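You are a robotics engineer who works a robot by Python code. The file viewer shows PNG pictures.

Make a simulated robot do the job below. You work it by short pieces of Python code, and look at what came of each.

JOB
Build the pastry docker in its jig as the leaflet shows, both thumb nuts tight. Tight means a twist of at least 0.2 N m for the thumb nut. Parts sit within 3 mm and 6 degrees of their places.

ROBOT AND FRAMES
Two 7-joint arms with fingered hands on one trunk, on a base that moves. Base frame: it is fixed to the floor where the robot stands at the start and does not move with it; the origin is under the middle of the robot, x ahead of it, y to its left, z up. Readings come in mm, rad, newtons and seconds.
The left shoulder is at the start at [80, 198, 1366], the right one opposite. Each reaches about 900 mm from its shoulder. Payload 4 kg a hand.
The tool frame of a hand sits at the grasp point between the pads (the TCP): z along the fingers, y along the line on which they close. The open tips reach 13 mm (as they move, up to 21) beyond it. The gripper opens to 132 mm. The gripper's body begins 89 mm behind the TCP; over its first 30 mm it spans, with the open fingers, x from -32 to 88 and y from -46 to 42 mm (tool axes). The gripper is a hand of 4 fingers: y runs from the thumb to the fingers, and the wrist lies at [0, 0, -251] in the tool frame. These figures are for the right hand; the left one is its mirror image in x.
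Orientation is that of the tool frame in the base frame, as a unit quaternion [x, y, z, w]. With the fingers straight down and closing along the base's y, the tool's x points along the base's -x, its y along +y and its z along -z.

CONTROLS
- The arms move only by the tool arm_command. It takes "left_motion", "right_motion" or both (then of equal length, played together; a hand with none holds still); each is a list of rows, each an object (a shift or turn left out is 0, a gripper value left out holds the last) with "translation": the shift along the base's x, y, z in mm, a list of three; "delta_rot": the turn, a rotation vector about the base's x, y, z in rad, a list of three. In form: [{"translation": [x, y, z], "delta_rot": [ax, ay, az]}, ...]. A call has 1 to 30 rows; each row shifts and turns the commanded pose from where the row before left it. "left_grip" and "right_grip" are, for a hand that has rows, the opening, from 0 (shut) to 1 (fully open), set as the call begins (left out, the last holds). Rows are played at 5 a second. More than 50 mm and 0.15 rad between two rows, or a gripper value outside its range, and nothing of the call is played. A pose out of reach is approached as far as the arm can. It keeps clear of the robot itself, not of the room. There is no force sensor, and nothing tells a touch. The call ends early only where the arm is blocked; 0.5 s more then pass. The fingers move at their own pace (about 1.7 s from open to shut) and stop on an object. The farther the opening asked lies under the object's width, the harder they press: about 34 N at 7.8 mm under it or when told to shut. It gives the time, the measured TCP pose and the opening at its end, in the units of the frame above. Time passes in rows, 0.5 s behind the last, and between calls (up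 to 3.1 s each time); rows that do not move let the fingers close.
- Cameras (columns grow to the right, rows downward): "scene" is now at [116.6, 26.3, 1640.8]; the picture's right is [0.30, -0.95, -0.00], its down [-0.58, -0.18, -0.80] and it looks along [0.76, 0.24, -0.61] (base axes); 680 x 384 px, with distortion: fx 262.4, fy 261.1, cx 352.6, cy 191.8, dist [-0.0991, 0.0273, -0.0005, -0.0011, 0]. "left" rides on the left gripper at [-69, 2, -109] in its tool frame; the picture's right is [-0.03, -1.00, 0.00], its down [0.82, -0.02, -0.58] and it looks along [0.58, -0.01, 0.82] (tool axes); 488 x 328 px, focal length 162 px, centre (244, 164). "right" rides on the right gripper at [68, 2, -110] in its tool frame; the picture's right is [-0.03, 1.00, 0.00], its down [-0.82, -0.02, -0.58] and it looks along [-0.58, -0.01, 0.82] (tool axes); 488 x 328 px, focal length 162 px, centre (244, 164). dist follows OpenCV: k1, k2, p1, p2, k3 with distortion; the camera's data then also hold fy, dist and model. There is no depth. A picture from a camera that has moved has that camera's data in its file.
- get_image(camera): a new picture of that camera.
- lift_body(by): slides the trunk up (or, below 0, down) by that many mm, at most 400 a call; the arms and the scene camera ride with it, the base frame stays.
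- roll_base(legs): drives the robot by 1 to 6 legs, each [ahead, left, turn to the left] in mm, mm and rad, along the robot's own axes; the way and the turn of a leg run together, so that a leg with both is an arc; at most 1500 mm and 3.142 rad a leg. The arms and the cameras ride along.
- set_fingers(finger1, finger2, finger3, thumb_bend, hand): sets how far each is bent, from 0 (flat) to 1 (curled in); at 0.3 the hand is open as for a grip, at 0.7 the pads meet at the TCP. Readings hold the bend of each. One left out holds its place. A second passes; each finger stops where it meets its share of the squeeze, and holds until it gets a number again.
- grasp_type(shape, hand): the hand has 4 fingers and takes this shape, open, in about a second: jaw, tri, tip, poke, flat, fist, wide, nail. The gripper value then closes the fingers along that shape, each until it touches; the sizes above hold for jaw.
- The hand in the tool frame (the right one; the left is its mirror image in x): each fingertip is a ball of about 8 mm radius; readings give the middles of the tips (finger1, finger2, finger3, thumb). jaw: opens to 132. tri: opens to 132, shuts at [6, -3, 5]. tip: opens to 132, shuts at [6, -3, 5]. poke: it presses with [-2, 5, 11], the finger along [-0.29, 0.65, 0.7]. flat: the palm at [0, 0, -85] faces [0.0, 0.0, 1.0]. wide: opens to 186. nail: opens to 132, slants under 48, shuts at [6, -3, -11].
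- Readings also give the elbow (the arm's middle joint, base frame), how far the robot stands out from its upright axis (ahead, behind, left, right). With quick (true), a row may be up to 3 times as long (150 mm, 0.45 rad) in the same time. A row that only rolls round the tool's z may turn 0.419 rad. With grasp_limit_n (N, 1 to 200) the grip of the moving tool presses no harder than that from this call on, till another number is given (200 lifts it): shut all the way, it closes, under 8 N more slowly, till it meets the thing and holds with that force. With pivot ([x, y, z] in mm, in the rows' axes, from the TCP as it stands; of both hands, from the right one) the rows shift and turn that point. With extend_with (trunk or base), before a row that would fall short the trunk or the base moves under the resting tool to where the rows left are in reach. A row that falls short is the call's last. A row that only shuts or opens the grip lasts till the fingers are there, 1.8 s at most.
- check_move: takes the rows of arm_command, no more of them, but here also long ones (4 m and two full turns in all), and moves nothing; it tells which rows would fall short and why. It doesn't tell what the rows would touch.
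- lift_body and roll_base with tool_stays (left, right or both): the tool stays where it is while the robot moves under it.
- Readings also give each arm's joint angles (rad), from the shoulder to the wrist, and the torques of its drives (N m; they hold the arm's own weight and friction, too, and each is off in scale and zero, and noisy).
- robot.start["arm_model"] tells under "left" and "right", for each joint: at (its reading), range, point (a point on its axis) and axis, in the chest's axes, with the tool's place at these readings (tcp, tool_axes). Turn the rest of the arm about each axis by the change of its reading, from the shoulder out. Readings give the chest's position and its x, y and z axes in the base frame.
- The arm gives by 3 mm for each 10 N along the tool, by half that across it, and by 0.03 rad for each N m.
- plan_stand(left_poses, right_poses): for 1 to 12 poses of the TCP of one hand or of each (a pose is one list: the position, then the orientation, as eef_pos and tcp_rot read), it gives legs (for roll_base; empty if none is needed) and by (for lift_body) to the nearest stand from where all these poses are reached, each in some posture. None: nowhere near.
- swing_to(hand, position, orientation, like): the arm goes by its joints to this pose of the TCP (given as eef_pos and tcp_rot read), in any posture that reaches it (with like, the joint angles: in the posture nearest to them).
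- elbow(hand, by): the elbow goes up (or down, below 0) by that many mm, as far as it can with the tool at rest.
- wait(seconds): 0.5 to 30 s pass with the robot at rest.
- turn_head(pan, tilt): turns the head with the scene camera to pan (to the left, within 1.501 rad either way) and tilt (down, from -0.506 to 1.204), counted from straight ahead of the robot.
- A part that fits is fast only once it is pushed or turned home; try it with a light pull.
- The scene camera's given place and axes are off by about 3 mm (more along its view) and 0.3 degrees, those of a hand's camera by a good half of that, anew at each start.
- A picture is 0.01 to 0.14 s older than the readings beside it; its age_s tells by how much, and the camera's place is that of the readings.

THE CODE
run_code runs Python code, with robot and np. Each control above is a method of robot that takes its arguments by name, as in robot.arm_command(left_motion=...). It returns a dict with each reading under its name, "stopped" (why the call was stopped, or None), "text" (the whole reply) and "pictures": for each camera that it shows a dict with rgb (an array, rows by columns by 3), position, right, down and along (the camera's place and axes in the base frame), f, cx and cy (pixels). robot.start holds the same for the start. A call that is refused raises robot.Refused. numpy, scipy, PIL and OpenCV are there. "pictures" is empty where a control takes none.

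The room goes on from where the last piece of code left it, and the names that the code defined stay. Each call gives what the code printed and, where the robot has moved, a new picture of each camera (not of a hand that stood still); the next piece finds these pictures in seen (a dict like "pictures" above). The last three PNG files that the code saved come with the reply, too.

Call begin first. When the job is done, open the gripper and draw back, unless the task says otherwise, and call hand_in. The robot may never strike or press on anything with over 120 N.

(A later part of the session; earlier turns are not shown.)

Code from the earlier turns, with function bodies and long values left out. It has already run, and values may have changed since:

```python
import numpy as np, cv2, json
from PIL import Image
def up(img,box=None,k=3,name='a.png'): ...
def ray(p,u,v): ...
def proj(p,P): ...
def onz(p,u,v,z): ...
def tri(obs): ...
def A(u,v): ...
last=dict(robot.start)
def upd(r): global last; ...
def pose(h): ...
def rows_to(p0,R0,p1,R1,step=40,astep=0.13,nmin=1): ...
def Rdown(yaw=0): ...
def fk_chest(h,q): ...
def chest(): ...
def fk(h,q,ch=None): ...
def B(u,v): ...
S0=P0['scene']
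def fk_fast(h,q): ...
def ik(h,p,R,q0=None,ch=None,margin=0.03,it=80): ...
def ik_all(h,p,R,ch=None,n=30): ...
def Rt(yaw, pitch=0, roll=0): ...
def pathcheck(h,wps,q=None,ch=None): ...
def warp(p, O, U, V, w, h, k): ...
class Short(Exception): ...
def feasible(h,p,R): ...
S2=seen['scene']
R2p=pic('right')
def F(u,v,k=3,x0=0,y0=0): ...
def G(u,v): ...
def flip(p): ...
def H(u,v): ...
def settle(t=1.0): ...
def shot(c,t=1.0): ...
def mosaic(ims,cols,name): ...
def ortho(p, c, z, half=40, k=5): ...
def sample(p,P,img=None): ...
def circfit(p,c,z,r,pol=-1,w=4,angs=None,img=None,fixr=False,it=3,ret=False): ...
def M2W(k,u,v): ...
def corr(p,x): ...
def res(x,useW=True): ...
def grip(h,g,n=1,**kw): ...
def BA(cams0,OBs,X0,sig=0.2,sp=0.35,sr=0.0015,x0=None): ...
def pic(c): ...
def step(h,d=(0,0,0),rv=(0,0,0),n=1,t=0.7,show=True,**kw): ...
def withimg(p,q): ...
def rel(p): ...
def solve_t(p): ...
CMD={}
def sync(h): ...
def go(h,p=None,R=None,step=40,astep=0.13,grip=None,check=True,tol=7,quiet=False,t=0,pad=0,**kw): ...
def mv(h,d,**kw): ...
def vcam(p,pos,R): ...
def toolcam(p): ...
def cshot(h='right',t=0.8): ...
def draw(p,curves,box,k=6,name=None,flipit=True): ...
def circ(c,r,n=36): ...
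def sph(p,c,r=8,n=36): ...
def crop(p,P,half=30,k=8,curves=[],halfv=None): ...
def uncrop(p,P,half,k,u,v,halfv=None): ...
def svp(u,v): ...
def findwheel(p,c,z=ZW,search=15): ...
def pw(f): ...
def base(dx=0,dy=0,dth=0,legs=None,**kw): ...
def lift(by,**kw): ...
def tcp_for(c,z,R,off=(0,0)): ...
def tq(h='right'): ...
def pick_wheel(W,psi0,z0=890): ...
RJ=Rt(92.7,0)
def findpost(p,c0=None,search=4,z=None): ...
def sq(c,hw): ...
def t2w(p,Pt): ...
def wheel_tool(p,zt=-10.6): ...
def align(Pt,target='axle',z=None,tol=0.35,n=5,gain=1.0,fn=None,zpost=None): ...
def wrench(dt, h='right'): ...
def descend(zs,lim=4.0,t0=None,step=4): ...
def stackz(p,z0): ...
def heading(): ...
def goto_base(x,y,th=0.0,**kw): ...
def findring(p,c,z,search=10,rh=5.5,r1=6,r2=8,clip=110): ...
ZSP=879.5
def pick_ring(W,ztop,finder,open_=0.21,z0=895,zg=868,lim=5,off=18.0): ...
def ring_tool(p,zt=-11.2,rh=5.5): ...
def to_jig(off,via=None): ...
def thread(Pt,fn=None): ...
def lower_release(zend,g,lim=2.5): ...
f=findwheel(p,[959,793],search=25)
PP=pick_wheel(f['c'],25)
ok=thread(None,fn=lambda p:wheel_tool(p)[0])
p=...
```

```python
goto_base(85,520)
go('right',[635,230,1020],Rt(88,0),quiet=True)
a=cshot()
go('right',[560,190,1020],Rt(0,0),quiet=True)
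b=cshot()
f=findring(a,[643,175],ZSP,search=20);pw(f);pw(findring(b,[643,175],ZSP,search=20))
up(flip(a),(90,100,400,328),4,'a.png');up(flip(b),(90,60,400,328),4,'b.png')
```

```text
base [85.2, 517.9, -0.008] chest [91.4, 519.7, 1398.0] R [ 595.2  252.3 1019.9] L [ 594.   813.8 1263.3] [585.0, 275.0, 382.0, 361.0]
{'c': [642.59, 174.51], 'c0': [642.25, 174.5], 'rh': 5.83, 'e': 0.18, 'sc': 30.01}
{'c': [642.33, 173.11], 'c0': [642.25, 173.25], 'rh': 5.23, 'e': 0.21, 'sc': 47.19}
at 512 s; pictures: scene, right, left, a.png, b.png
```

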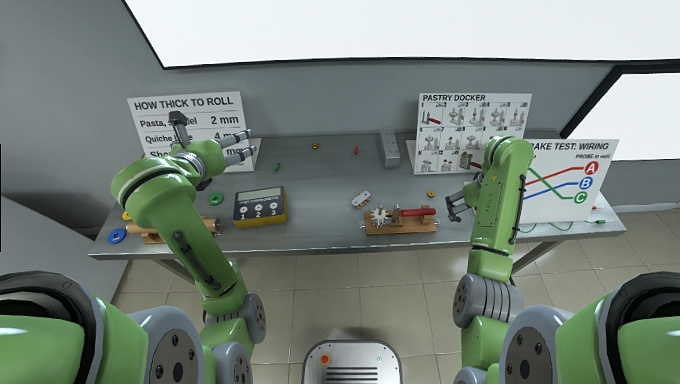

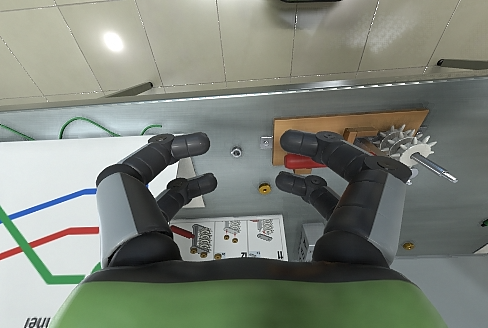

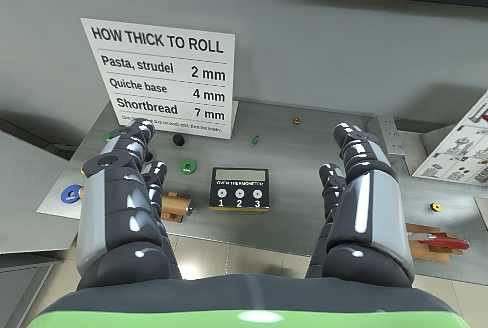

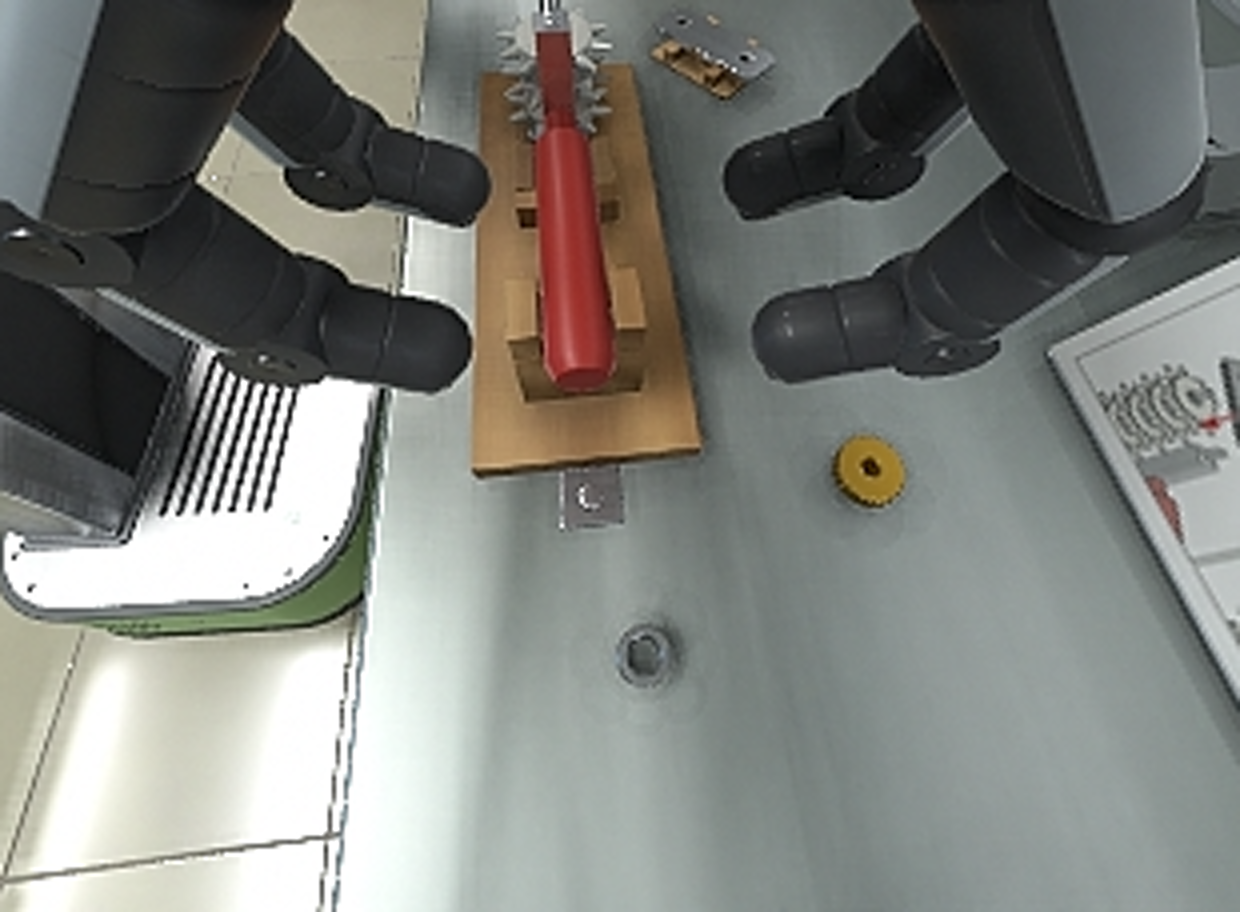

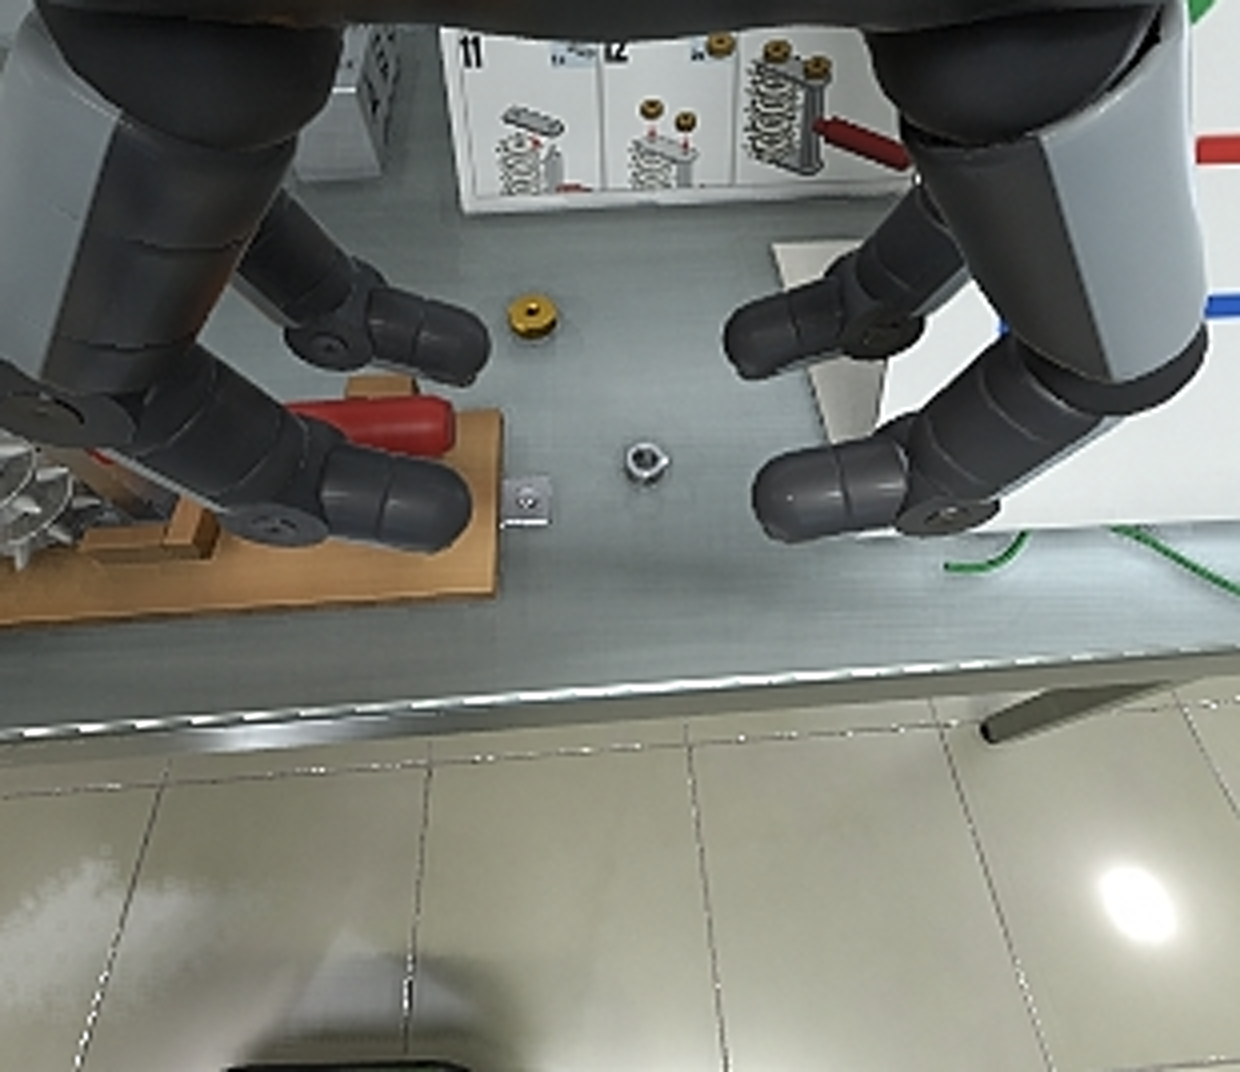

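```python
fa=lambda u,v:F(u,v,4,90,100);fb=lambda u,v:F(u,v,4,90,60)
print('handle end',tri([(a,*fa(581,377)),(b,*fb(452,425))]))
print('board corners',tri([(a,*fa(473,470)),(b,*fb(496,592))]),tri([(a,*fa(700,450)),(b,*fb(501,410))]))
print('bracket',tri([(a,*fa(560,527)),(b,*fb(551,523))]),tri([(a,*fa(624,523)),(b,*fb(553,477))]),'screw',tri([(a,*fa(590,497)),(b,*fb(527,500))]))
print('sign BL',onz(b,*fb(861,535),872),'foot',onz(b,*fb(772,243),872),'nut',tri([(a,*fa(871,466)),(b,*fb(532,312))]))
```

```text
handle end (array([626. , 248.5, 934.1]), [1.3, 1.3])
board corners (array([581.9, 237. , 880.4]), [1.5, 1.5]) (array([669.9, 240.4, 881.4]), [0.3, 0.3])
bracket (array([614.6, 216.4, 873.6]), [1.1, 1.1]) (array([638.6, 216.5, 871.9]), [1.3, 1.3]) screw (array([626.3, 227.1, 873. ]), [0.7, 0.7])
sign BL [606.1  81.2 872. ] foot [796.7  88.3 872. ] nut (array([734. , 229.6, 881.7]), [1.1, 1.1])
at 512 s; pictures: none, as the robot has not moved
```

```python
go('right',[600,205,1020],Rt(92,0),quiet=True)
go('right',[642,194,1000],quiet=True,step=20)
go('right',[642,193,930],step=15,quiet=True)
p=cshot();f=findring(p,[642,174],ZSP,search=20);pw(f)
assert np.linalg.norm(f['c']-[642,174])<5
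PP=pick_ring(f['c'],ZSP,findring,off=17.6)
ST=ring_tool(PP[1]);print(ST);ST=ST[0]
```

```text
{'c': [641.96, 174.07], 'c0': [641.75, 173.75], 'rh': 5.44, 'e': 0.1, 'sc': 38.21}
{'c': [642.4, 172.43], 'c0': [642.46, 171.82], 'rh': 5.47, 'e': 0.11, 'sc': 38.0}
{'c': [643.25, 173.69], 'c0': [643.15, 173.18], 'rh': 5.57, 'e': 0.11, 'sc': 38.39}
[-0.1 -0.   0.2]
{'c': [642.18, 174.06], 'c0': [641.97, 173.52], 'rh': 5.38, 'e': 0.13, 'sc': 42.42}
right cmd [641.8 191.4 868. ] err [ 1.6  1.5 -0.5] rot [0.001, -0.004, -0.001] w 27.3 tipz [-10.9, -10.4, -11.0, -11.7]
[-0.   0.   0.4]
w 15.7 [[18.6, 16.2, -9.9], [-18.8, 14.7, -10.5], [-17.6, -15.1, -10.7], [17.6, -14.6, -10.3]] [0.71, 0.71, 0.71, 0.57]
7.8 [[17.7, 15.1, -10.7], [-17.7, 6.3, -11.4], [-18.3, -5.9, -12.1], [17.8, -14.5, -11.2]] [0.3 0.2 0. ]
right cmd [641.8 191.4 892. ] err [ 1.5  2.5 -0.9] rot [0.001, -0.004, -0.001] w 7.4 tipz [-10.7, -11.4, -12.1, -11.2]
[[17.7, 15.1, -10.7], [-17.7, 6.3, -11.4], [-18.3, -5.9, -12.1], [17.8, -14.5, -11.2]]
(array([ 17.9,  -0.2, -11.2]), np.float64(5.454732090897887), np.float64(0.09055116796759236))
at 528 s; pictures: scene, right, a.png
```

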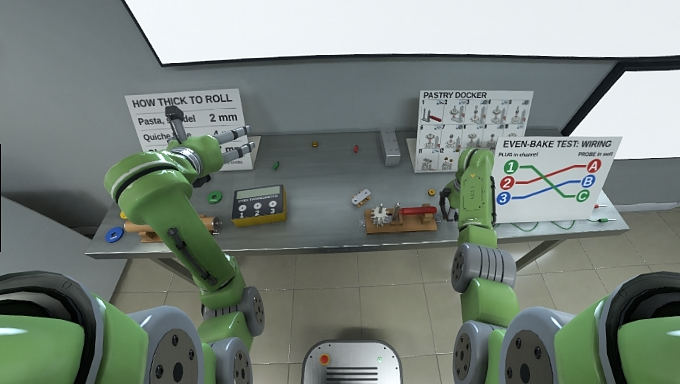

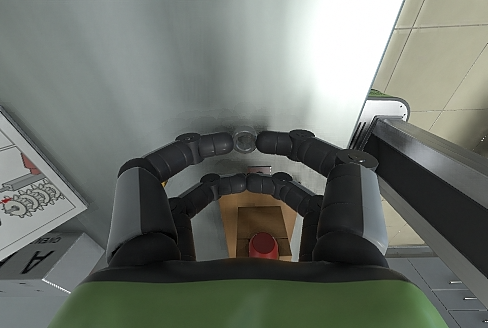

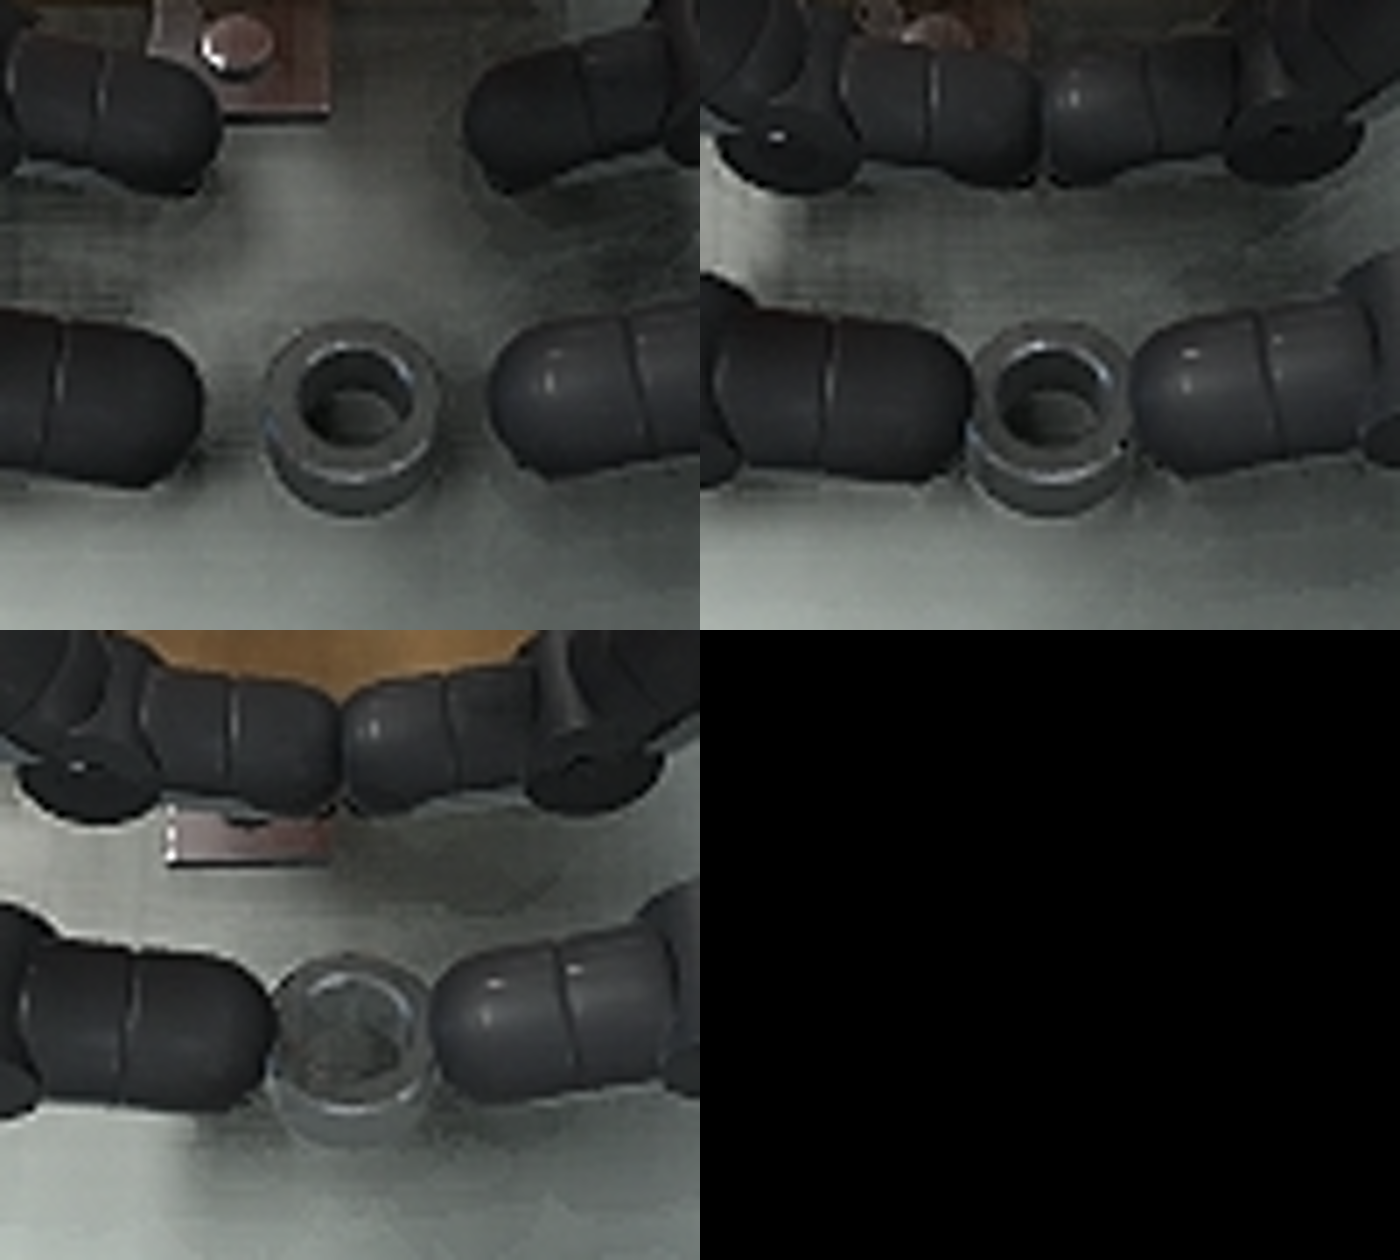

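```python
to_jig(ST)
ok=thread(ST);print(ok)
if ok: p=lower_release(938,0.3)
```

```text
base [116.2, 693.5, -0.003] chest [118.7, 692.4, 1396.6] R [ 619.8  453.4 1021.1] L [ 624.   986.2 1263.6] [572.0, 275.0, 382.0, 333.0]
cmd [618.  448.1 994. ] post [621.8 380.9] 6.3 4.11 part z 1005.4 delta [0.19, 0.51] tq [12.6 11.2  6.6]
cmd [618.  448.1 979. ] post [620.4 380.1] 6.4 4.16 part z 991.7 delta [-0.0, 1.07] tq [12.2 10.9  6.8]
cmd [618.  448.9 979. ] post [620.  380.2] 6.4 3.92 part z 992.3 delta [-0.03, 0.01] tq [12.2 11.1  6.8]
z 976 meas [617.8 449.  976.6] F [0.1 0.  0.1] dtq [-0.02, -0.05, -0.16, -0.01, -0.02, 0.01, 0.0] tipz [-10.7, -11.4, -12.1, -11.2]
z 974 meas [617.3 448.5 974.9] F [0.1 0.  0.1] dtq [-0.03, 0.25, -0.09, -0.06, -0.02, 0.01, 0.0] tipz [-10.7, -11.4, -12.1, -11.2]
z 972 meas [616.6 448.9 972.5] F [0.  0.1 0.2] dtq [0.03, -0.14, -0.1, -0.06, -0.02, -0.01, 0.0] tipz [-10.7, -11.4, -12.1, -11.2]
z 970 meas [617.2 449.3 970.4] F [-0.1  0.   0.2] dtq [-0.02, -0.16, -0.05, 0.01, -0.01, -0.02, 0.0] tipz [-10.7, -11.4, -12.1, -11.2]
z 967 meas [617.5 449.  967.1] F [0.1 0.  0.1] dtq [0.02, -0.09, -0.14, -0.01, -0.01, 0.01, -0.01] tipz [-10.7, -11.4, -12.1, -11.2]
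z 963 meas [618.7 448.  964. ] F [-0.9 -0.3  0.5] dtq [-0.06, 0.55, -0.24, 0.15, 0.1, -0.05, 0.03] tipz [-10.7, -11.4, -12.1, -11.2]
True
z 956.8 meas [617.4 447.4 958.1] F [ 1.5  0.8 -0.7] dtq [0.27, -0.75, 0.08, -0.13, -0.24, 0.05, -0.04] tipz [-10.7, -11.0, -11.5, -11.2]
z 950.5 meas [617.7 447.7 950.3] F [ 0.9  0.3 -0.4] dtq [0.1, -0.39, 0.05, -0.11, -0.11, 0.06, -0.04] tipz [-10.7, -11.0, -11.5, -11.2]
z 944.2 meas [617.4 448.4 945.5] F [ 0.9  0.3 -0.3] dtq [0.05, -0.72, 0.03, -0.15, -0.11, 0.06, -0.04] tipz [-10.7, -11.0, -11.5, -11.2]
z 938.0 meas [617.2 449.  938.6] F [ 0.9  0.4 -0.4] dtq [0.16, -0.66, 0.05, -0.1, -0.14, 0.04, -0.02] tipz [-10.7, -11.0, -11.5, -11.2]
w 38.3 [[17.5, 27.8, -10.7], [-19.0, 28.6, -11.0], [-17.8, -27.4, -11.3], [18.0, -28.1, -11.8]] [0.62, 0.62, 0.62, 0.46]
at 557 s; pictures: scene, right, left, a.png, b.png
```

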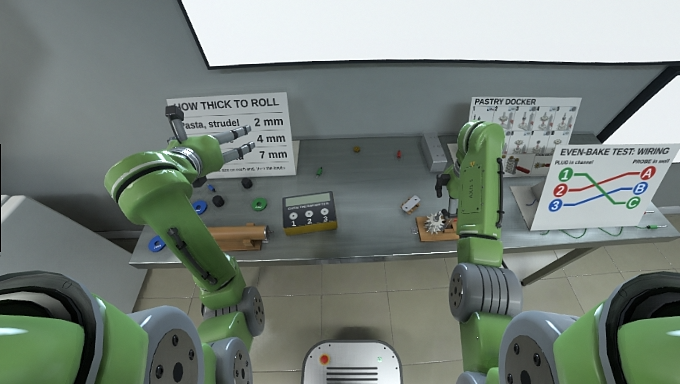

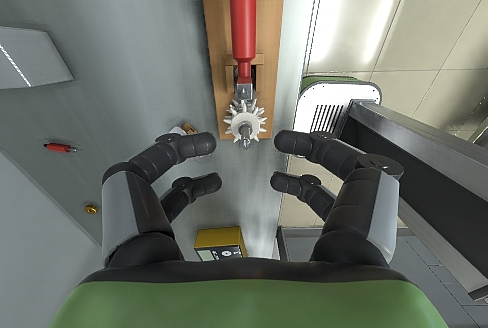

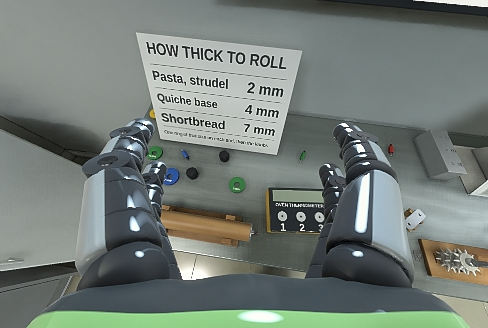

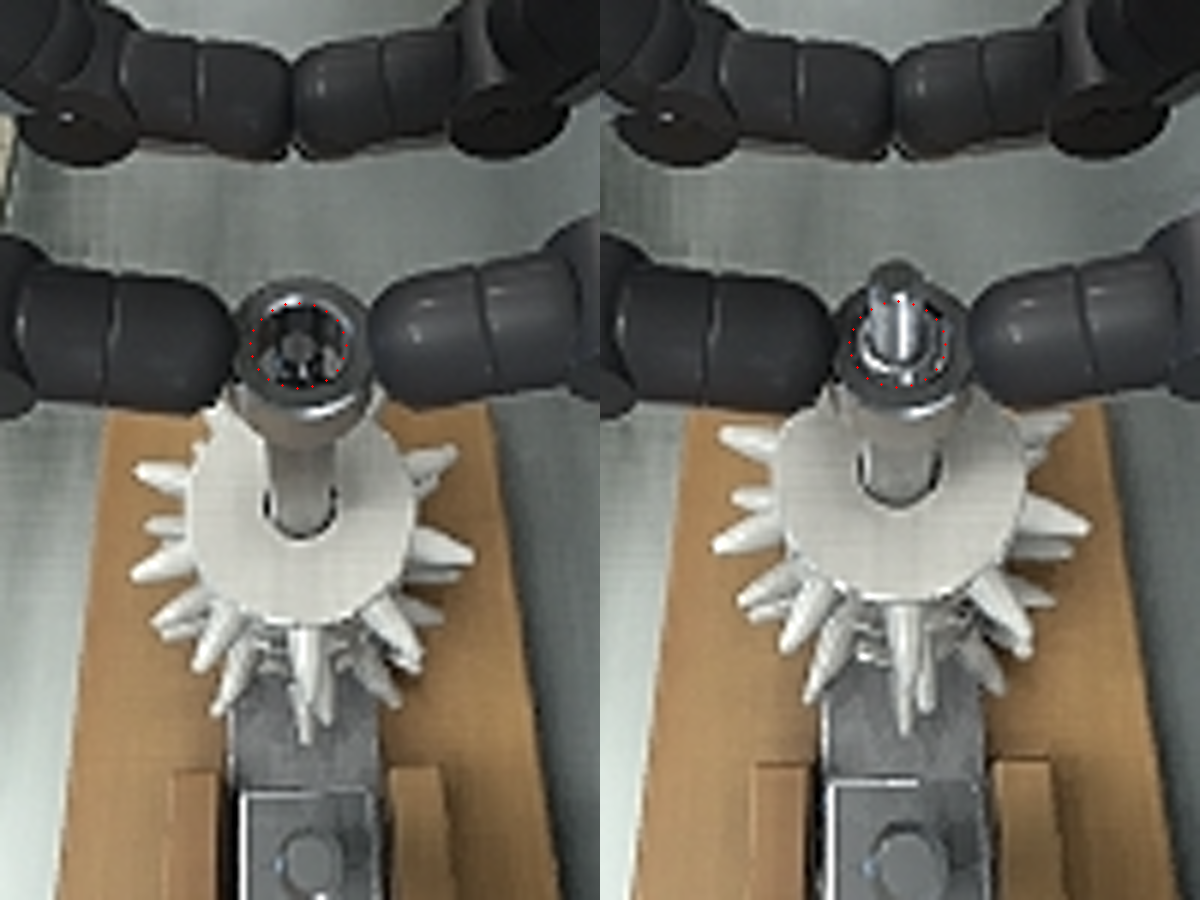

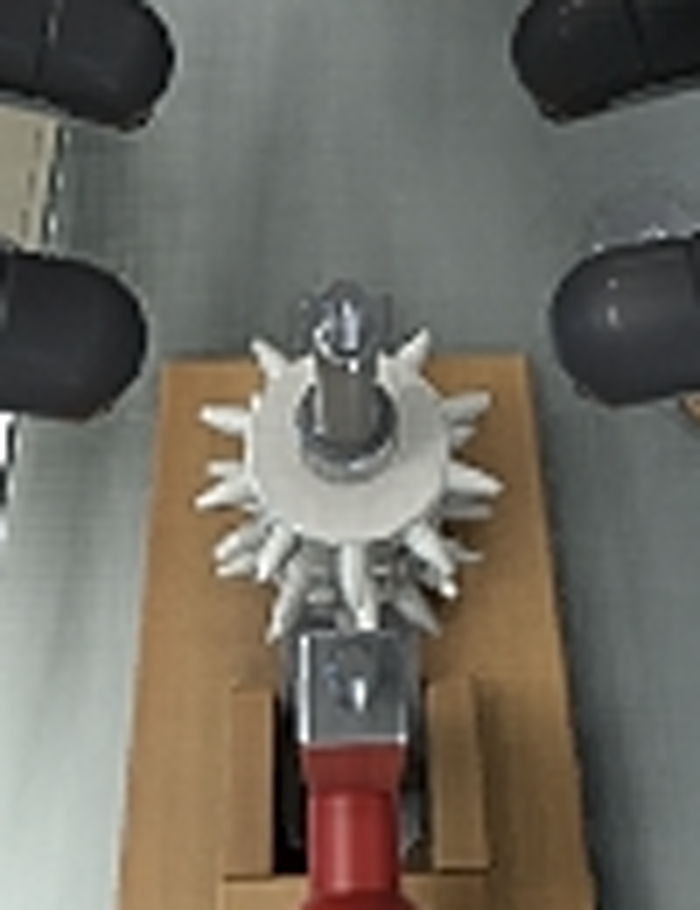

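```python
go('right',[600,440,1030],RJ,quiet=True,grip=0.365)
print(last['left_elbow'],last['right_elbow'])
goto_base(30,693)
goto_base(30,-450)
goto_base(250,-450)
r=upd(robot.turn_head(pan=-1.2,tilt=0.7));a=pic('scene')
r=upd(robot.turn_head(pan=0.0,tilt=0.85))
up(a['rgb'],None,2,'a.png')
print(pose('right')[0],CMD['right'][0])
```

```text
[310.0, 917.6, 1102.2] [303.8, 478.3, 1202.0]
base [30.3, 692.1, -0.008] chest [33.3, 692.4, 1396.0] R [ 514.7  441.  1028.5] L [ 538.4  987.5 1262.9] [561.0, 275.0, 383.0, 345.0]
base [35.3, -435.7, -0.003] chest [34.1, -435.8, 1396.7] R [ 514.1 -686.2 1029.9] L [ 537.4 -139.4 1264.8] [560.0, 275.0, 382.0, 345.0]
base [249.3, -448.7, 0.0] chest [250.0, -449.5, 1396.7] R [ 732.6 -697.9 1030. ] L [ 753.3 -152.4 1263.1] [559.0, 275.0, 383.0, 345.0]
[ 733.  -698.  1029.7] [ 732.6 -697.9 1030. ]
at 575 s; pictures: scene, right, left, a.png
```

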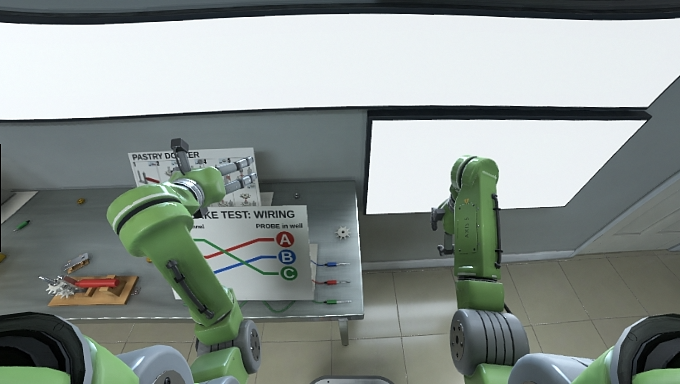

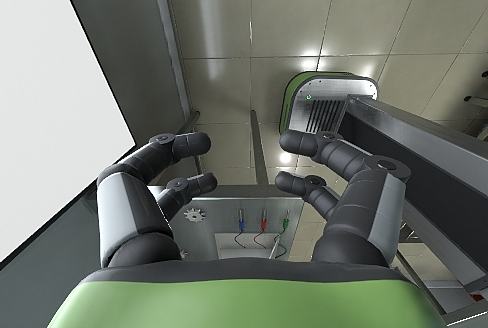

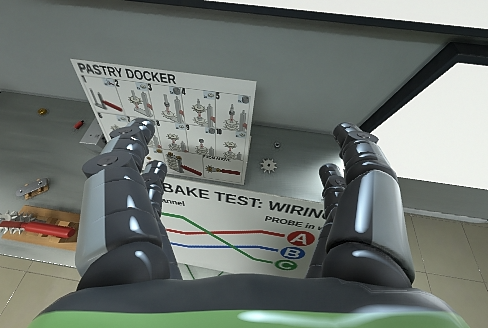

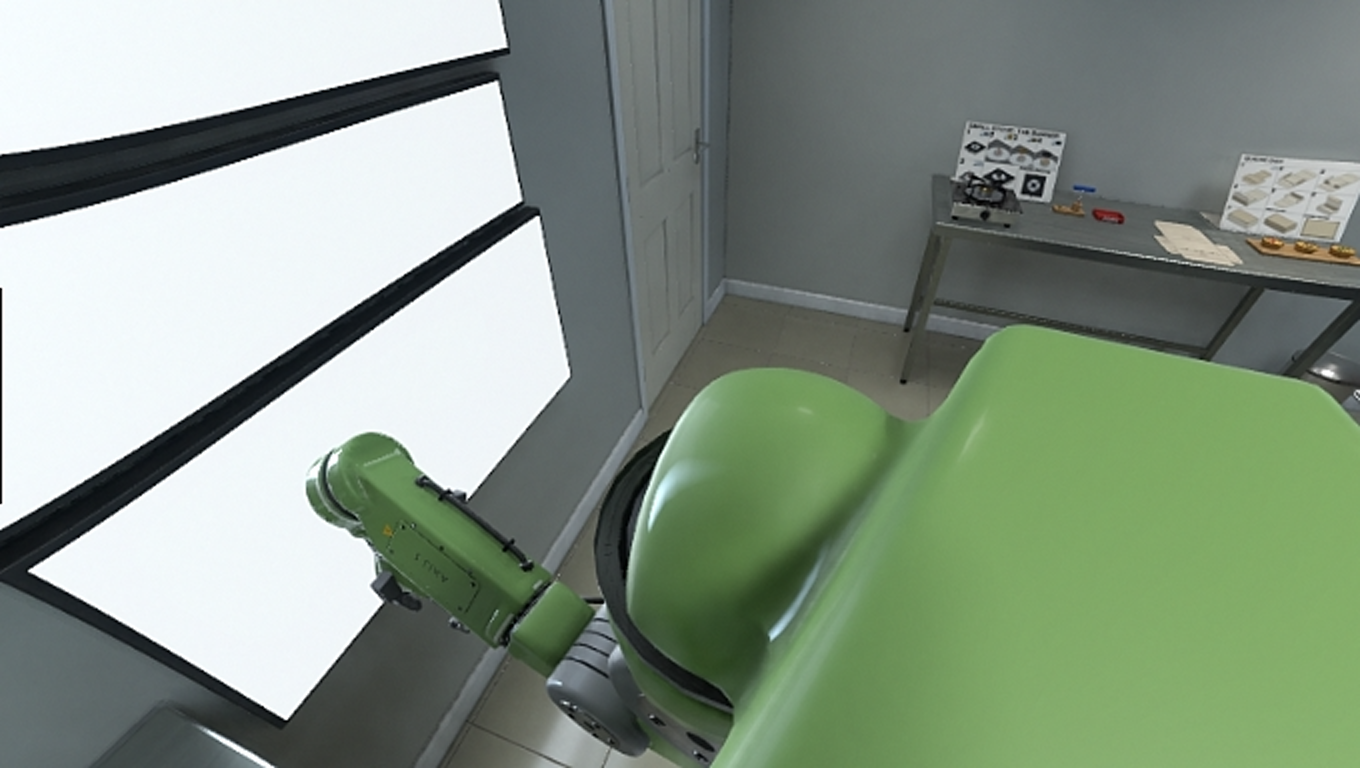

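```python
goto_base(285,-435)
go('right',[850,-470,1030],Rt(90,0),quiet=True)
go('right',[854,-425,950],step=20,quiet=True)
p=cshot();f=findwheel(p,[854,-413],search=25);pw(f)
Image.fromarray(ortho(p,[854,-413],874,130,4)).save('b.png')
assert f['sc']>25 and np.linalg.norm(f['c']-[854,-413])<15
```

```text
base [286.6, -433.2, -0.002] chest [285.6, -435.3, 1396.9] R [ 767.4 -684.6 1030. ] L [ 789.2 -139.1 1263.6] [559.0, 275.0, 383.0, 345.0]
{'c': [851.43, -413.18], 'rh': 5.48, 'e': 0.1, 'co': [851.33, -413.29], 'ro': 19.1, 'e2': 0.19, 'ph': -16.46, 'sc': 113.31}
at 582 s; pictures: scene, right, left, b.png
```

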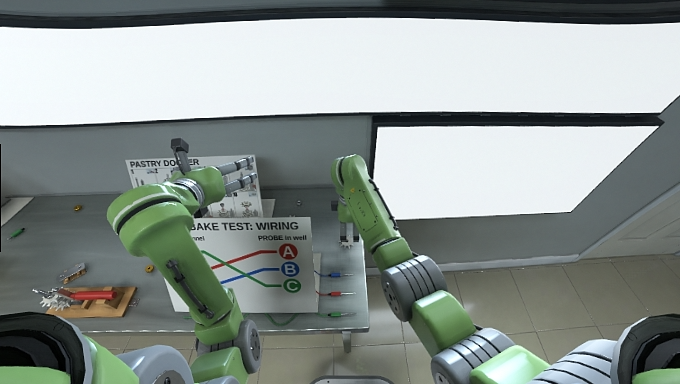

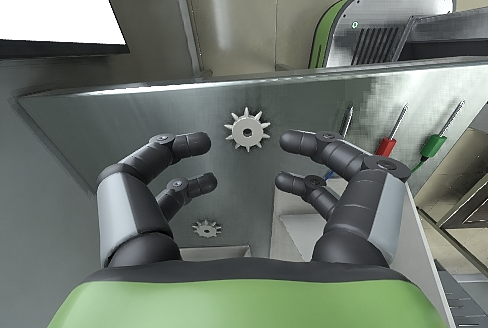

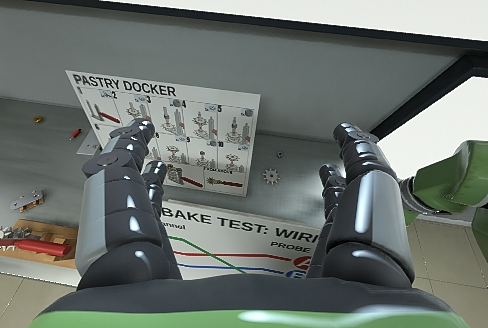

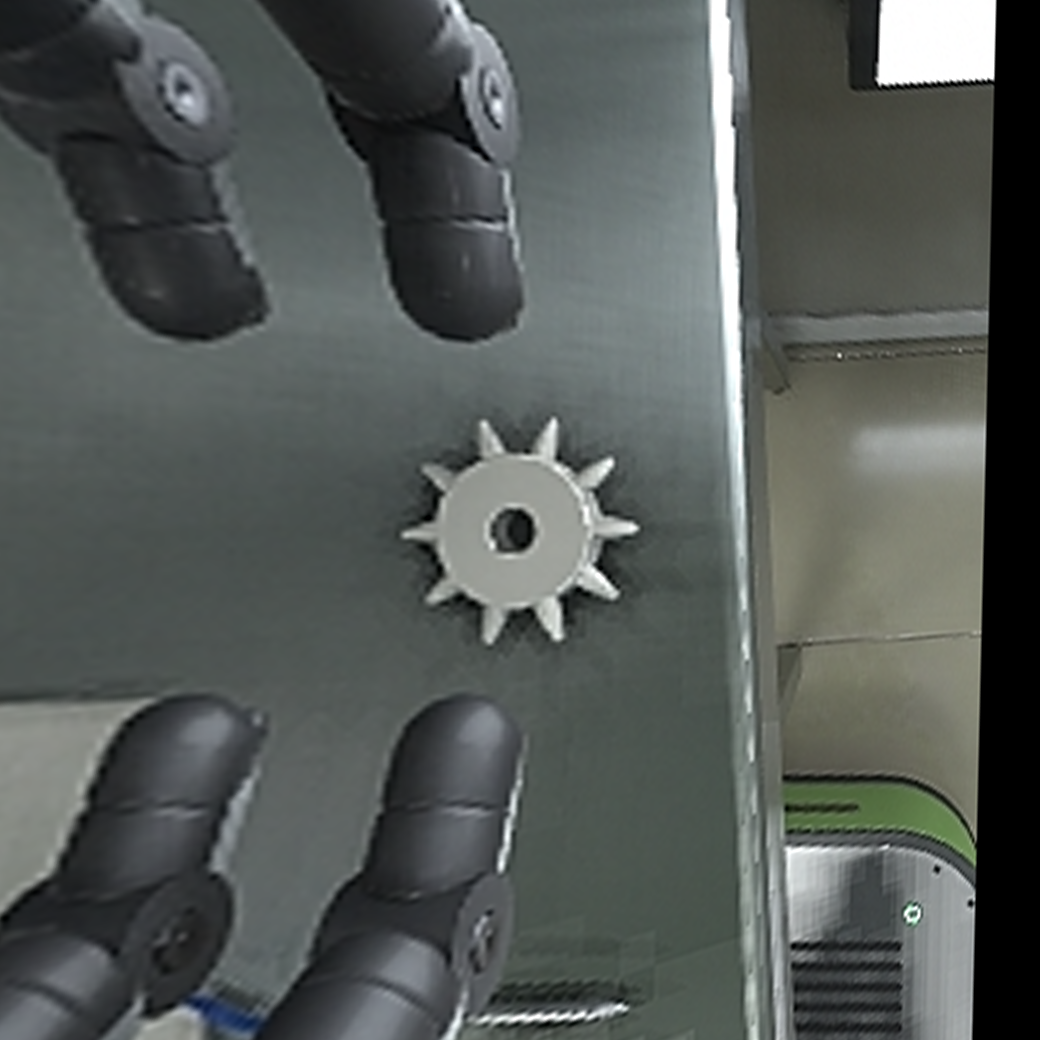

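```python
PP=pick_wheel(f['c'],91)
print(wheel_tool(PP[1]),wheel_tool(PP[2]))
assert abs(wheel_tool(PP[2])[2]-18.5)<0.5
go('right',[851,-430,1030],step=25,quiet=True)
go('right',[775,-675,1030],RJ,quiet=True,step=30)
goto_base(30,-435)
goto_base(30,690)
p=cshot();print(wheel_tool(p))
```

```text
{'c': [852.12, -413.51], 'rh': 5.53, 'e': 0.2, 'co': [852.0, -413.49], 'ro': 19.04, 'e2': 0.12, 'ph': -16.42, 'sc': 91.16}
{'c': [851.43, -413.09], 'rh': 5.45, 'e': 0.09, 'co': [851.49, -413.04], 'ro': 19.08, 'e2': 0.19, 'ph': -16.43, 'sc': 102.27}
right cmd [ 851.7 -413.2  871. ] err [ 2.   0.4 -0.5] rot [-0.004, -0.001, 0.004] w 48.7 tipz [-10.7, -11.0, -10.2, -11.1]
[ 0.   0.  -0.1 -0.1  0.   0.   0. ]
right cmd [ 851.7 -413.2  868. ] err [ 0.8 -1.6 -0.5] rot [-0.004, -0.001, 0.004] w 48.6 tipz [-10.7, -11.0, -10.2, -11.1]
[ 0.   0.1 -0.3 -0.3  0.   0.  -0. ]
w 29.1 [[18.2, 20.5, -10.9], [-17.4, 22.1, -11.5], [-18.4, -22.0, -10.8], [18.2, -24.2, -11.4]] [0.68, 0.67, 0.67, 0.49]
28.4 [[18.8, 20.9, -12.2], [-18.4, 20.9, -10.6], [-18.4, -22.0, -10.8], [18.2, -24.2, -11.4]] [-0.1 -0.8 -0.8 -0.6  0.1  0.1 -0. ]
right cmd [ 851.7 -413.2  892. ] err [ 1.5 -1.9 -1.2] rot [-0.004, -0.001, 0.004] w 27.7 tipz [-12.4, -10.6, -12.2, -12.2]
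[[17.8, 20.6, -12.4], [-18.4, 20.9, -10.6], [-17.7, -21.2, -12.2], [18.5, -22.8, -12.2]]
(array([ -1. ,  -0.9, -10.6]), np.float64(5.489145858950819), np.float64(18.955551080281282)) (array([ -0.4,  -0.9, -10.6]), np.float64(5.4377680145833045), np.float64(18.727636189630296))
base [30.1, -437.5, 0.003] chest [31.4, -436.8, 1399.7] R [ 518.5 -674.7 1027.8] L [ 533.5 -139.5 1262.2] [565.0, 275.0, 383.0, 334.0]
base [22.5, 702.4, 0.011] chest [26.2, 701.7, 1398.2] R [ 517.7  466.8 1029.6] L [ 527.2 1001.9 1261.8] [564.0, 275.0, 382.0, 334.0]
(array([ -0.6,  -0.9, -10.6]), np.float64(5.595613876695827), np.float64(18.557221279875563))
at 608 s; pictures: scene, right, left, a.png
```

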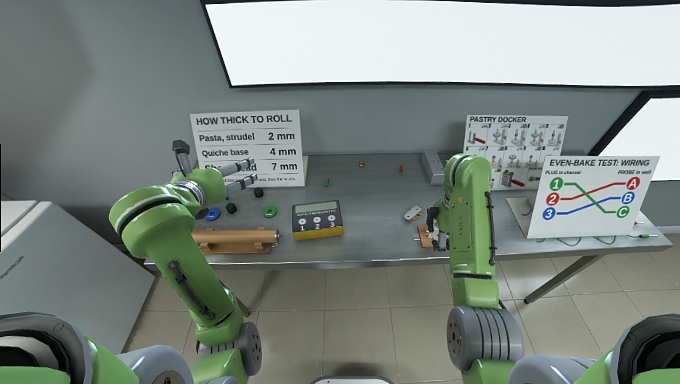

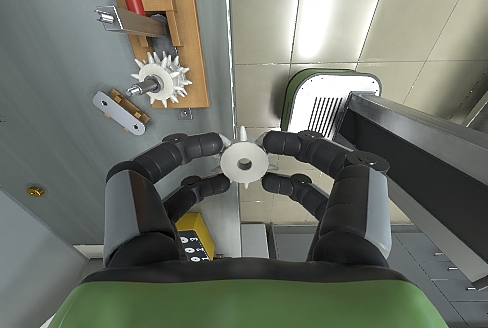

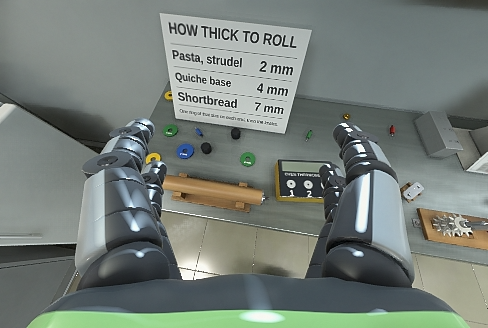

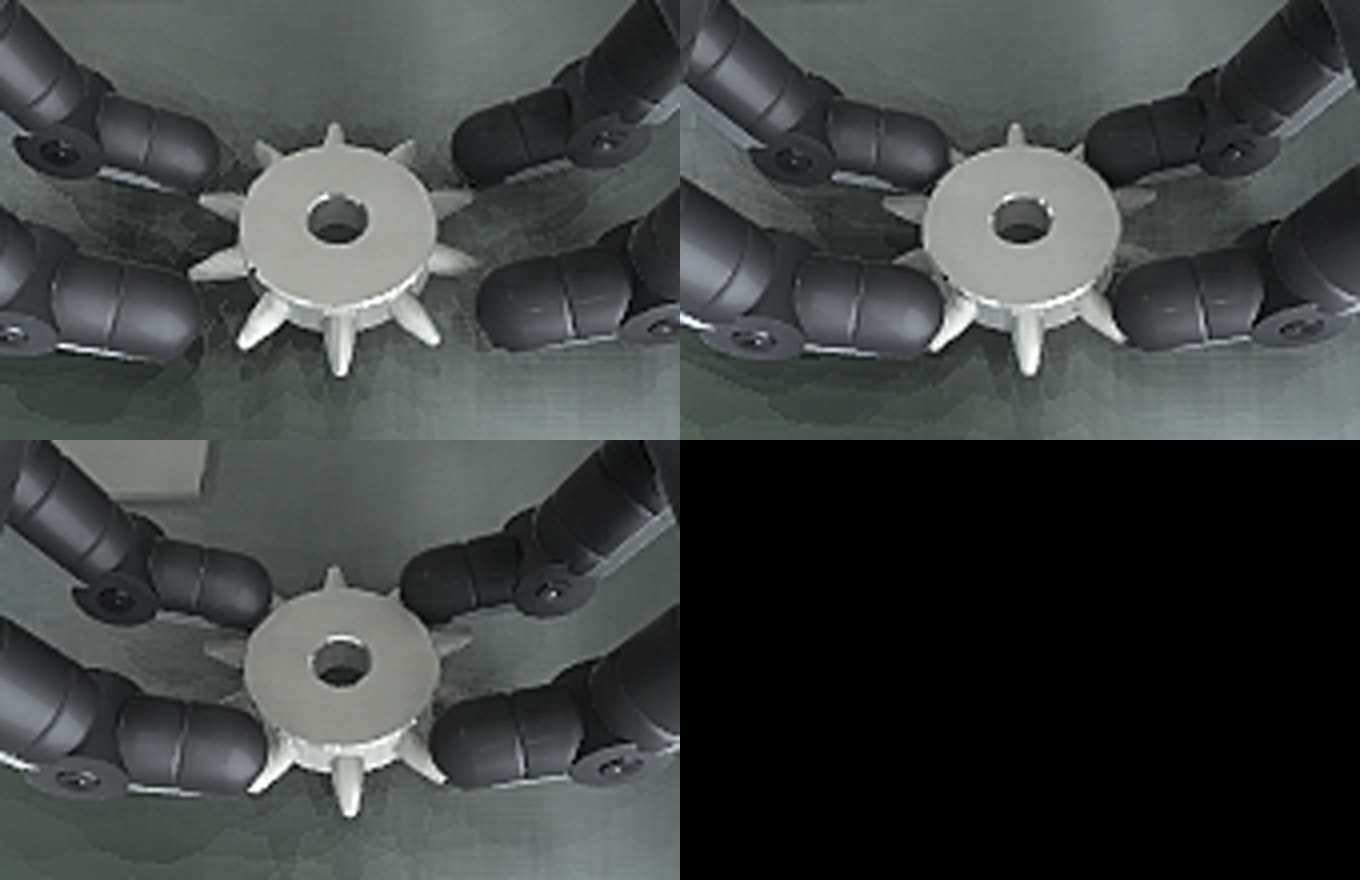

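```python
to_jig([-0.5,-1])
ok=thread(None,fn=lambda p:wheel_tool(p)[0]);print(ok)
if ok:
    p=lower_release(947,0.365);print(stackz(p,956))
```

```text
base [118.0, 688.2, 0.011] chest [115.6, 689.4, 1399.7] R [ 617.3  450.1 1022.2] L [ 617.4  991.6 1263.7] [573.0, 275.0, 383.0, 339.0]
cmd [618.  429.7 994. ] post [620.2 380.7] 6.5 3.77 part z 1005.4 delta [0.3, 0.59] tq [12.4 11.   6.8]
cmd [618.  429.7 979. ] post [621.3 380. ] 6.4 3.69 part z 990.4 delta [0.1, 0.52] tq [12.4 10.9  6.8]
cmd [618.1 430.1 979. ] post [621.2 380. ] 6.4 3.48 part z 990.4 delta [0.01, 0.51] tq [12.4 10.9  6.7]
cmd [618.1 430.5 979. ] post [620.7 380.8] 6.4 3.83 part z 989.6 delta [0.02, -0.65] tq [12.4 10.9  6.7]
cmd [618.1 430.  979. ] post [623.  380.4] 6.5 3.84 part z 990.6 delta [0.0, 0.66] tq [12.3 10.9  6.8]
cmd [618.1 430.5 979. ] post [622.4 380.1] 6.4 3.6 part z 991.3 delta [-0.01, -0.52] tq [12.4 10.9  6.8]
cmd [618.1 430.1 979. ] post [621.8 379.8] 6.3 3.42 part z 988.7 delta [-0.02, 0.16] tq [12.4 11.   6.7]
z 976 meas [617.4 429.2 977.2] F [-0.1 -0.   0.1] dtq [-0.11, -0.03, -0.09, 0.03, -0.01, 0.0, 0.0] tipz [-12.1, -12.7, -11.1, -10.8]
z 974 meas [617.7 429.4 973.8] F [-0.2 -0.1  0. ] dtq [-0.05, 0.0, 0.0, 0.08, 0.05, 0.0, 0.0] tipz [-12.1, -12.6, -13.0, -10.8]
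z 972 meas [618.6 429.7 973.3] F [-1.3 -2.   0.9] dtq [-0.75, -0.19, -0.21, 0.01, 0.57, 0.23, 0.0] tipz [-12.1, -11.1, -11.2, -10.8]
z 970 meas [617.2 428.7 970.9] F [-0.2 -0.4  0.2] dtq [-0.16, -0.15, -0.09, 0.02, 0.12, 0.06, -0.02] tipz [-12.1, -11.1, -11.2, -10.8]
z 967 meas [618.3 429.8 968.2] F [-0.2 -0.2  0.3] dtq [-0.11, -0.19, -0.19, 0.03, 0.05, 0.01, 0.0] tipz [-12.1, -11.1, -11.2, -10.8]
z 963 meas [618.5 429.1 962.2] F [-0.2 -0.2  0.1] dtq [-0.06, 0.0, -0.09, 0.06, 0.06, 0.02, -0.01] tipz [-12.1, -11.1, -11.2, -10.8]
True
z 955.0 meas [618.4 429.4 955.7] F [-0.   0.1 -0.1] dtq [-0.05, -0.05, 0.02, 0.09, -0.04, -0.02, 0.01] tipz [-12.1, -11.1, -11.2, -10.8]
z 947.0 meas [618.7 428.8 947.9] F [0.1 0.2 0.1] dtq [0.01, 0.06, -0.07, -0.05, -0.06, -0.02, 0.0] tipz [-12.1, -12.1, -12.0, -10.8]
w 48.3 [[17.8, 31.3, -11.1], [-18.1, 31.9, -11.2], [-17.8, -31.4, -11.5], [17.4, -32.2, -11.4]] [0.59, 0.59, 0.6, 0.4]
(array([-0.3, -0. ]), np.float64(18.67), 'z by size', np.float64(957.6), 'z by place', np.float64(955.9))
at 637 s; pictures: scene, right, left, a.png, b.png
```

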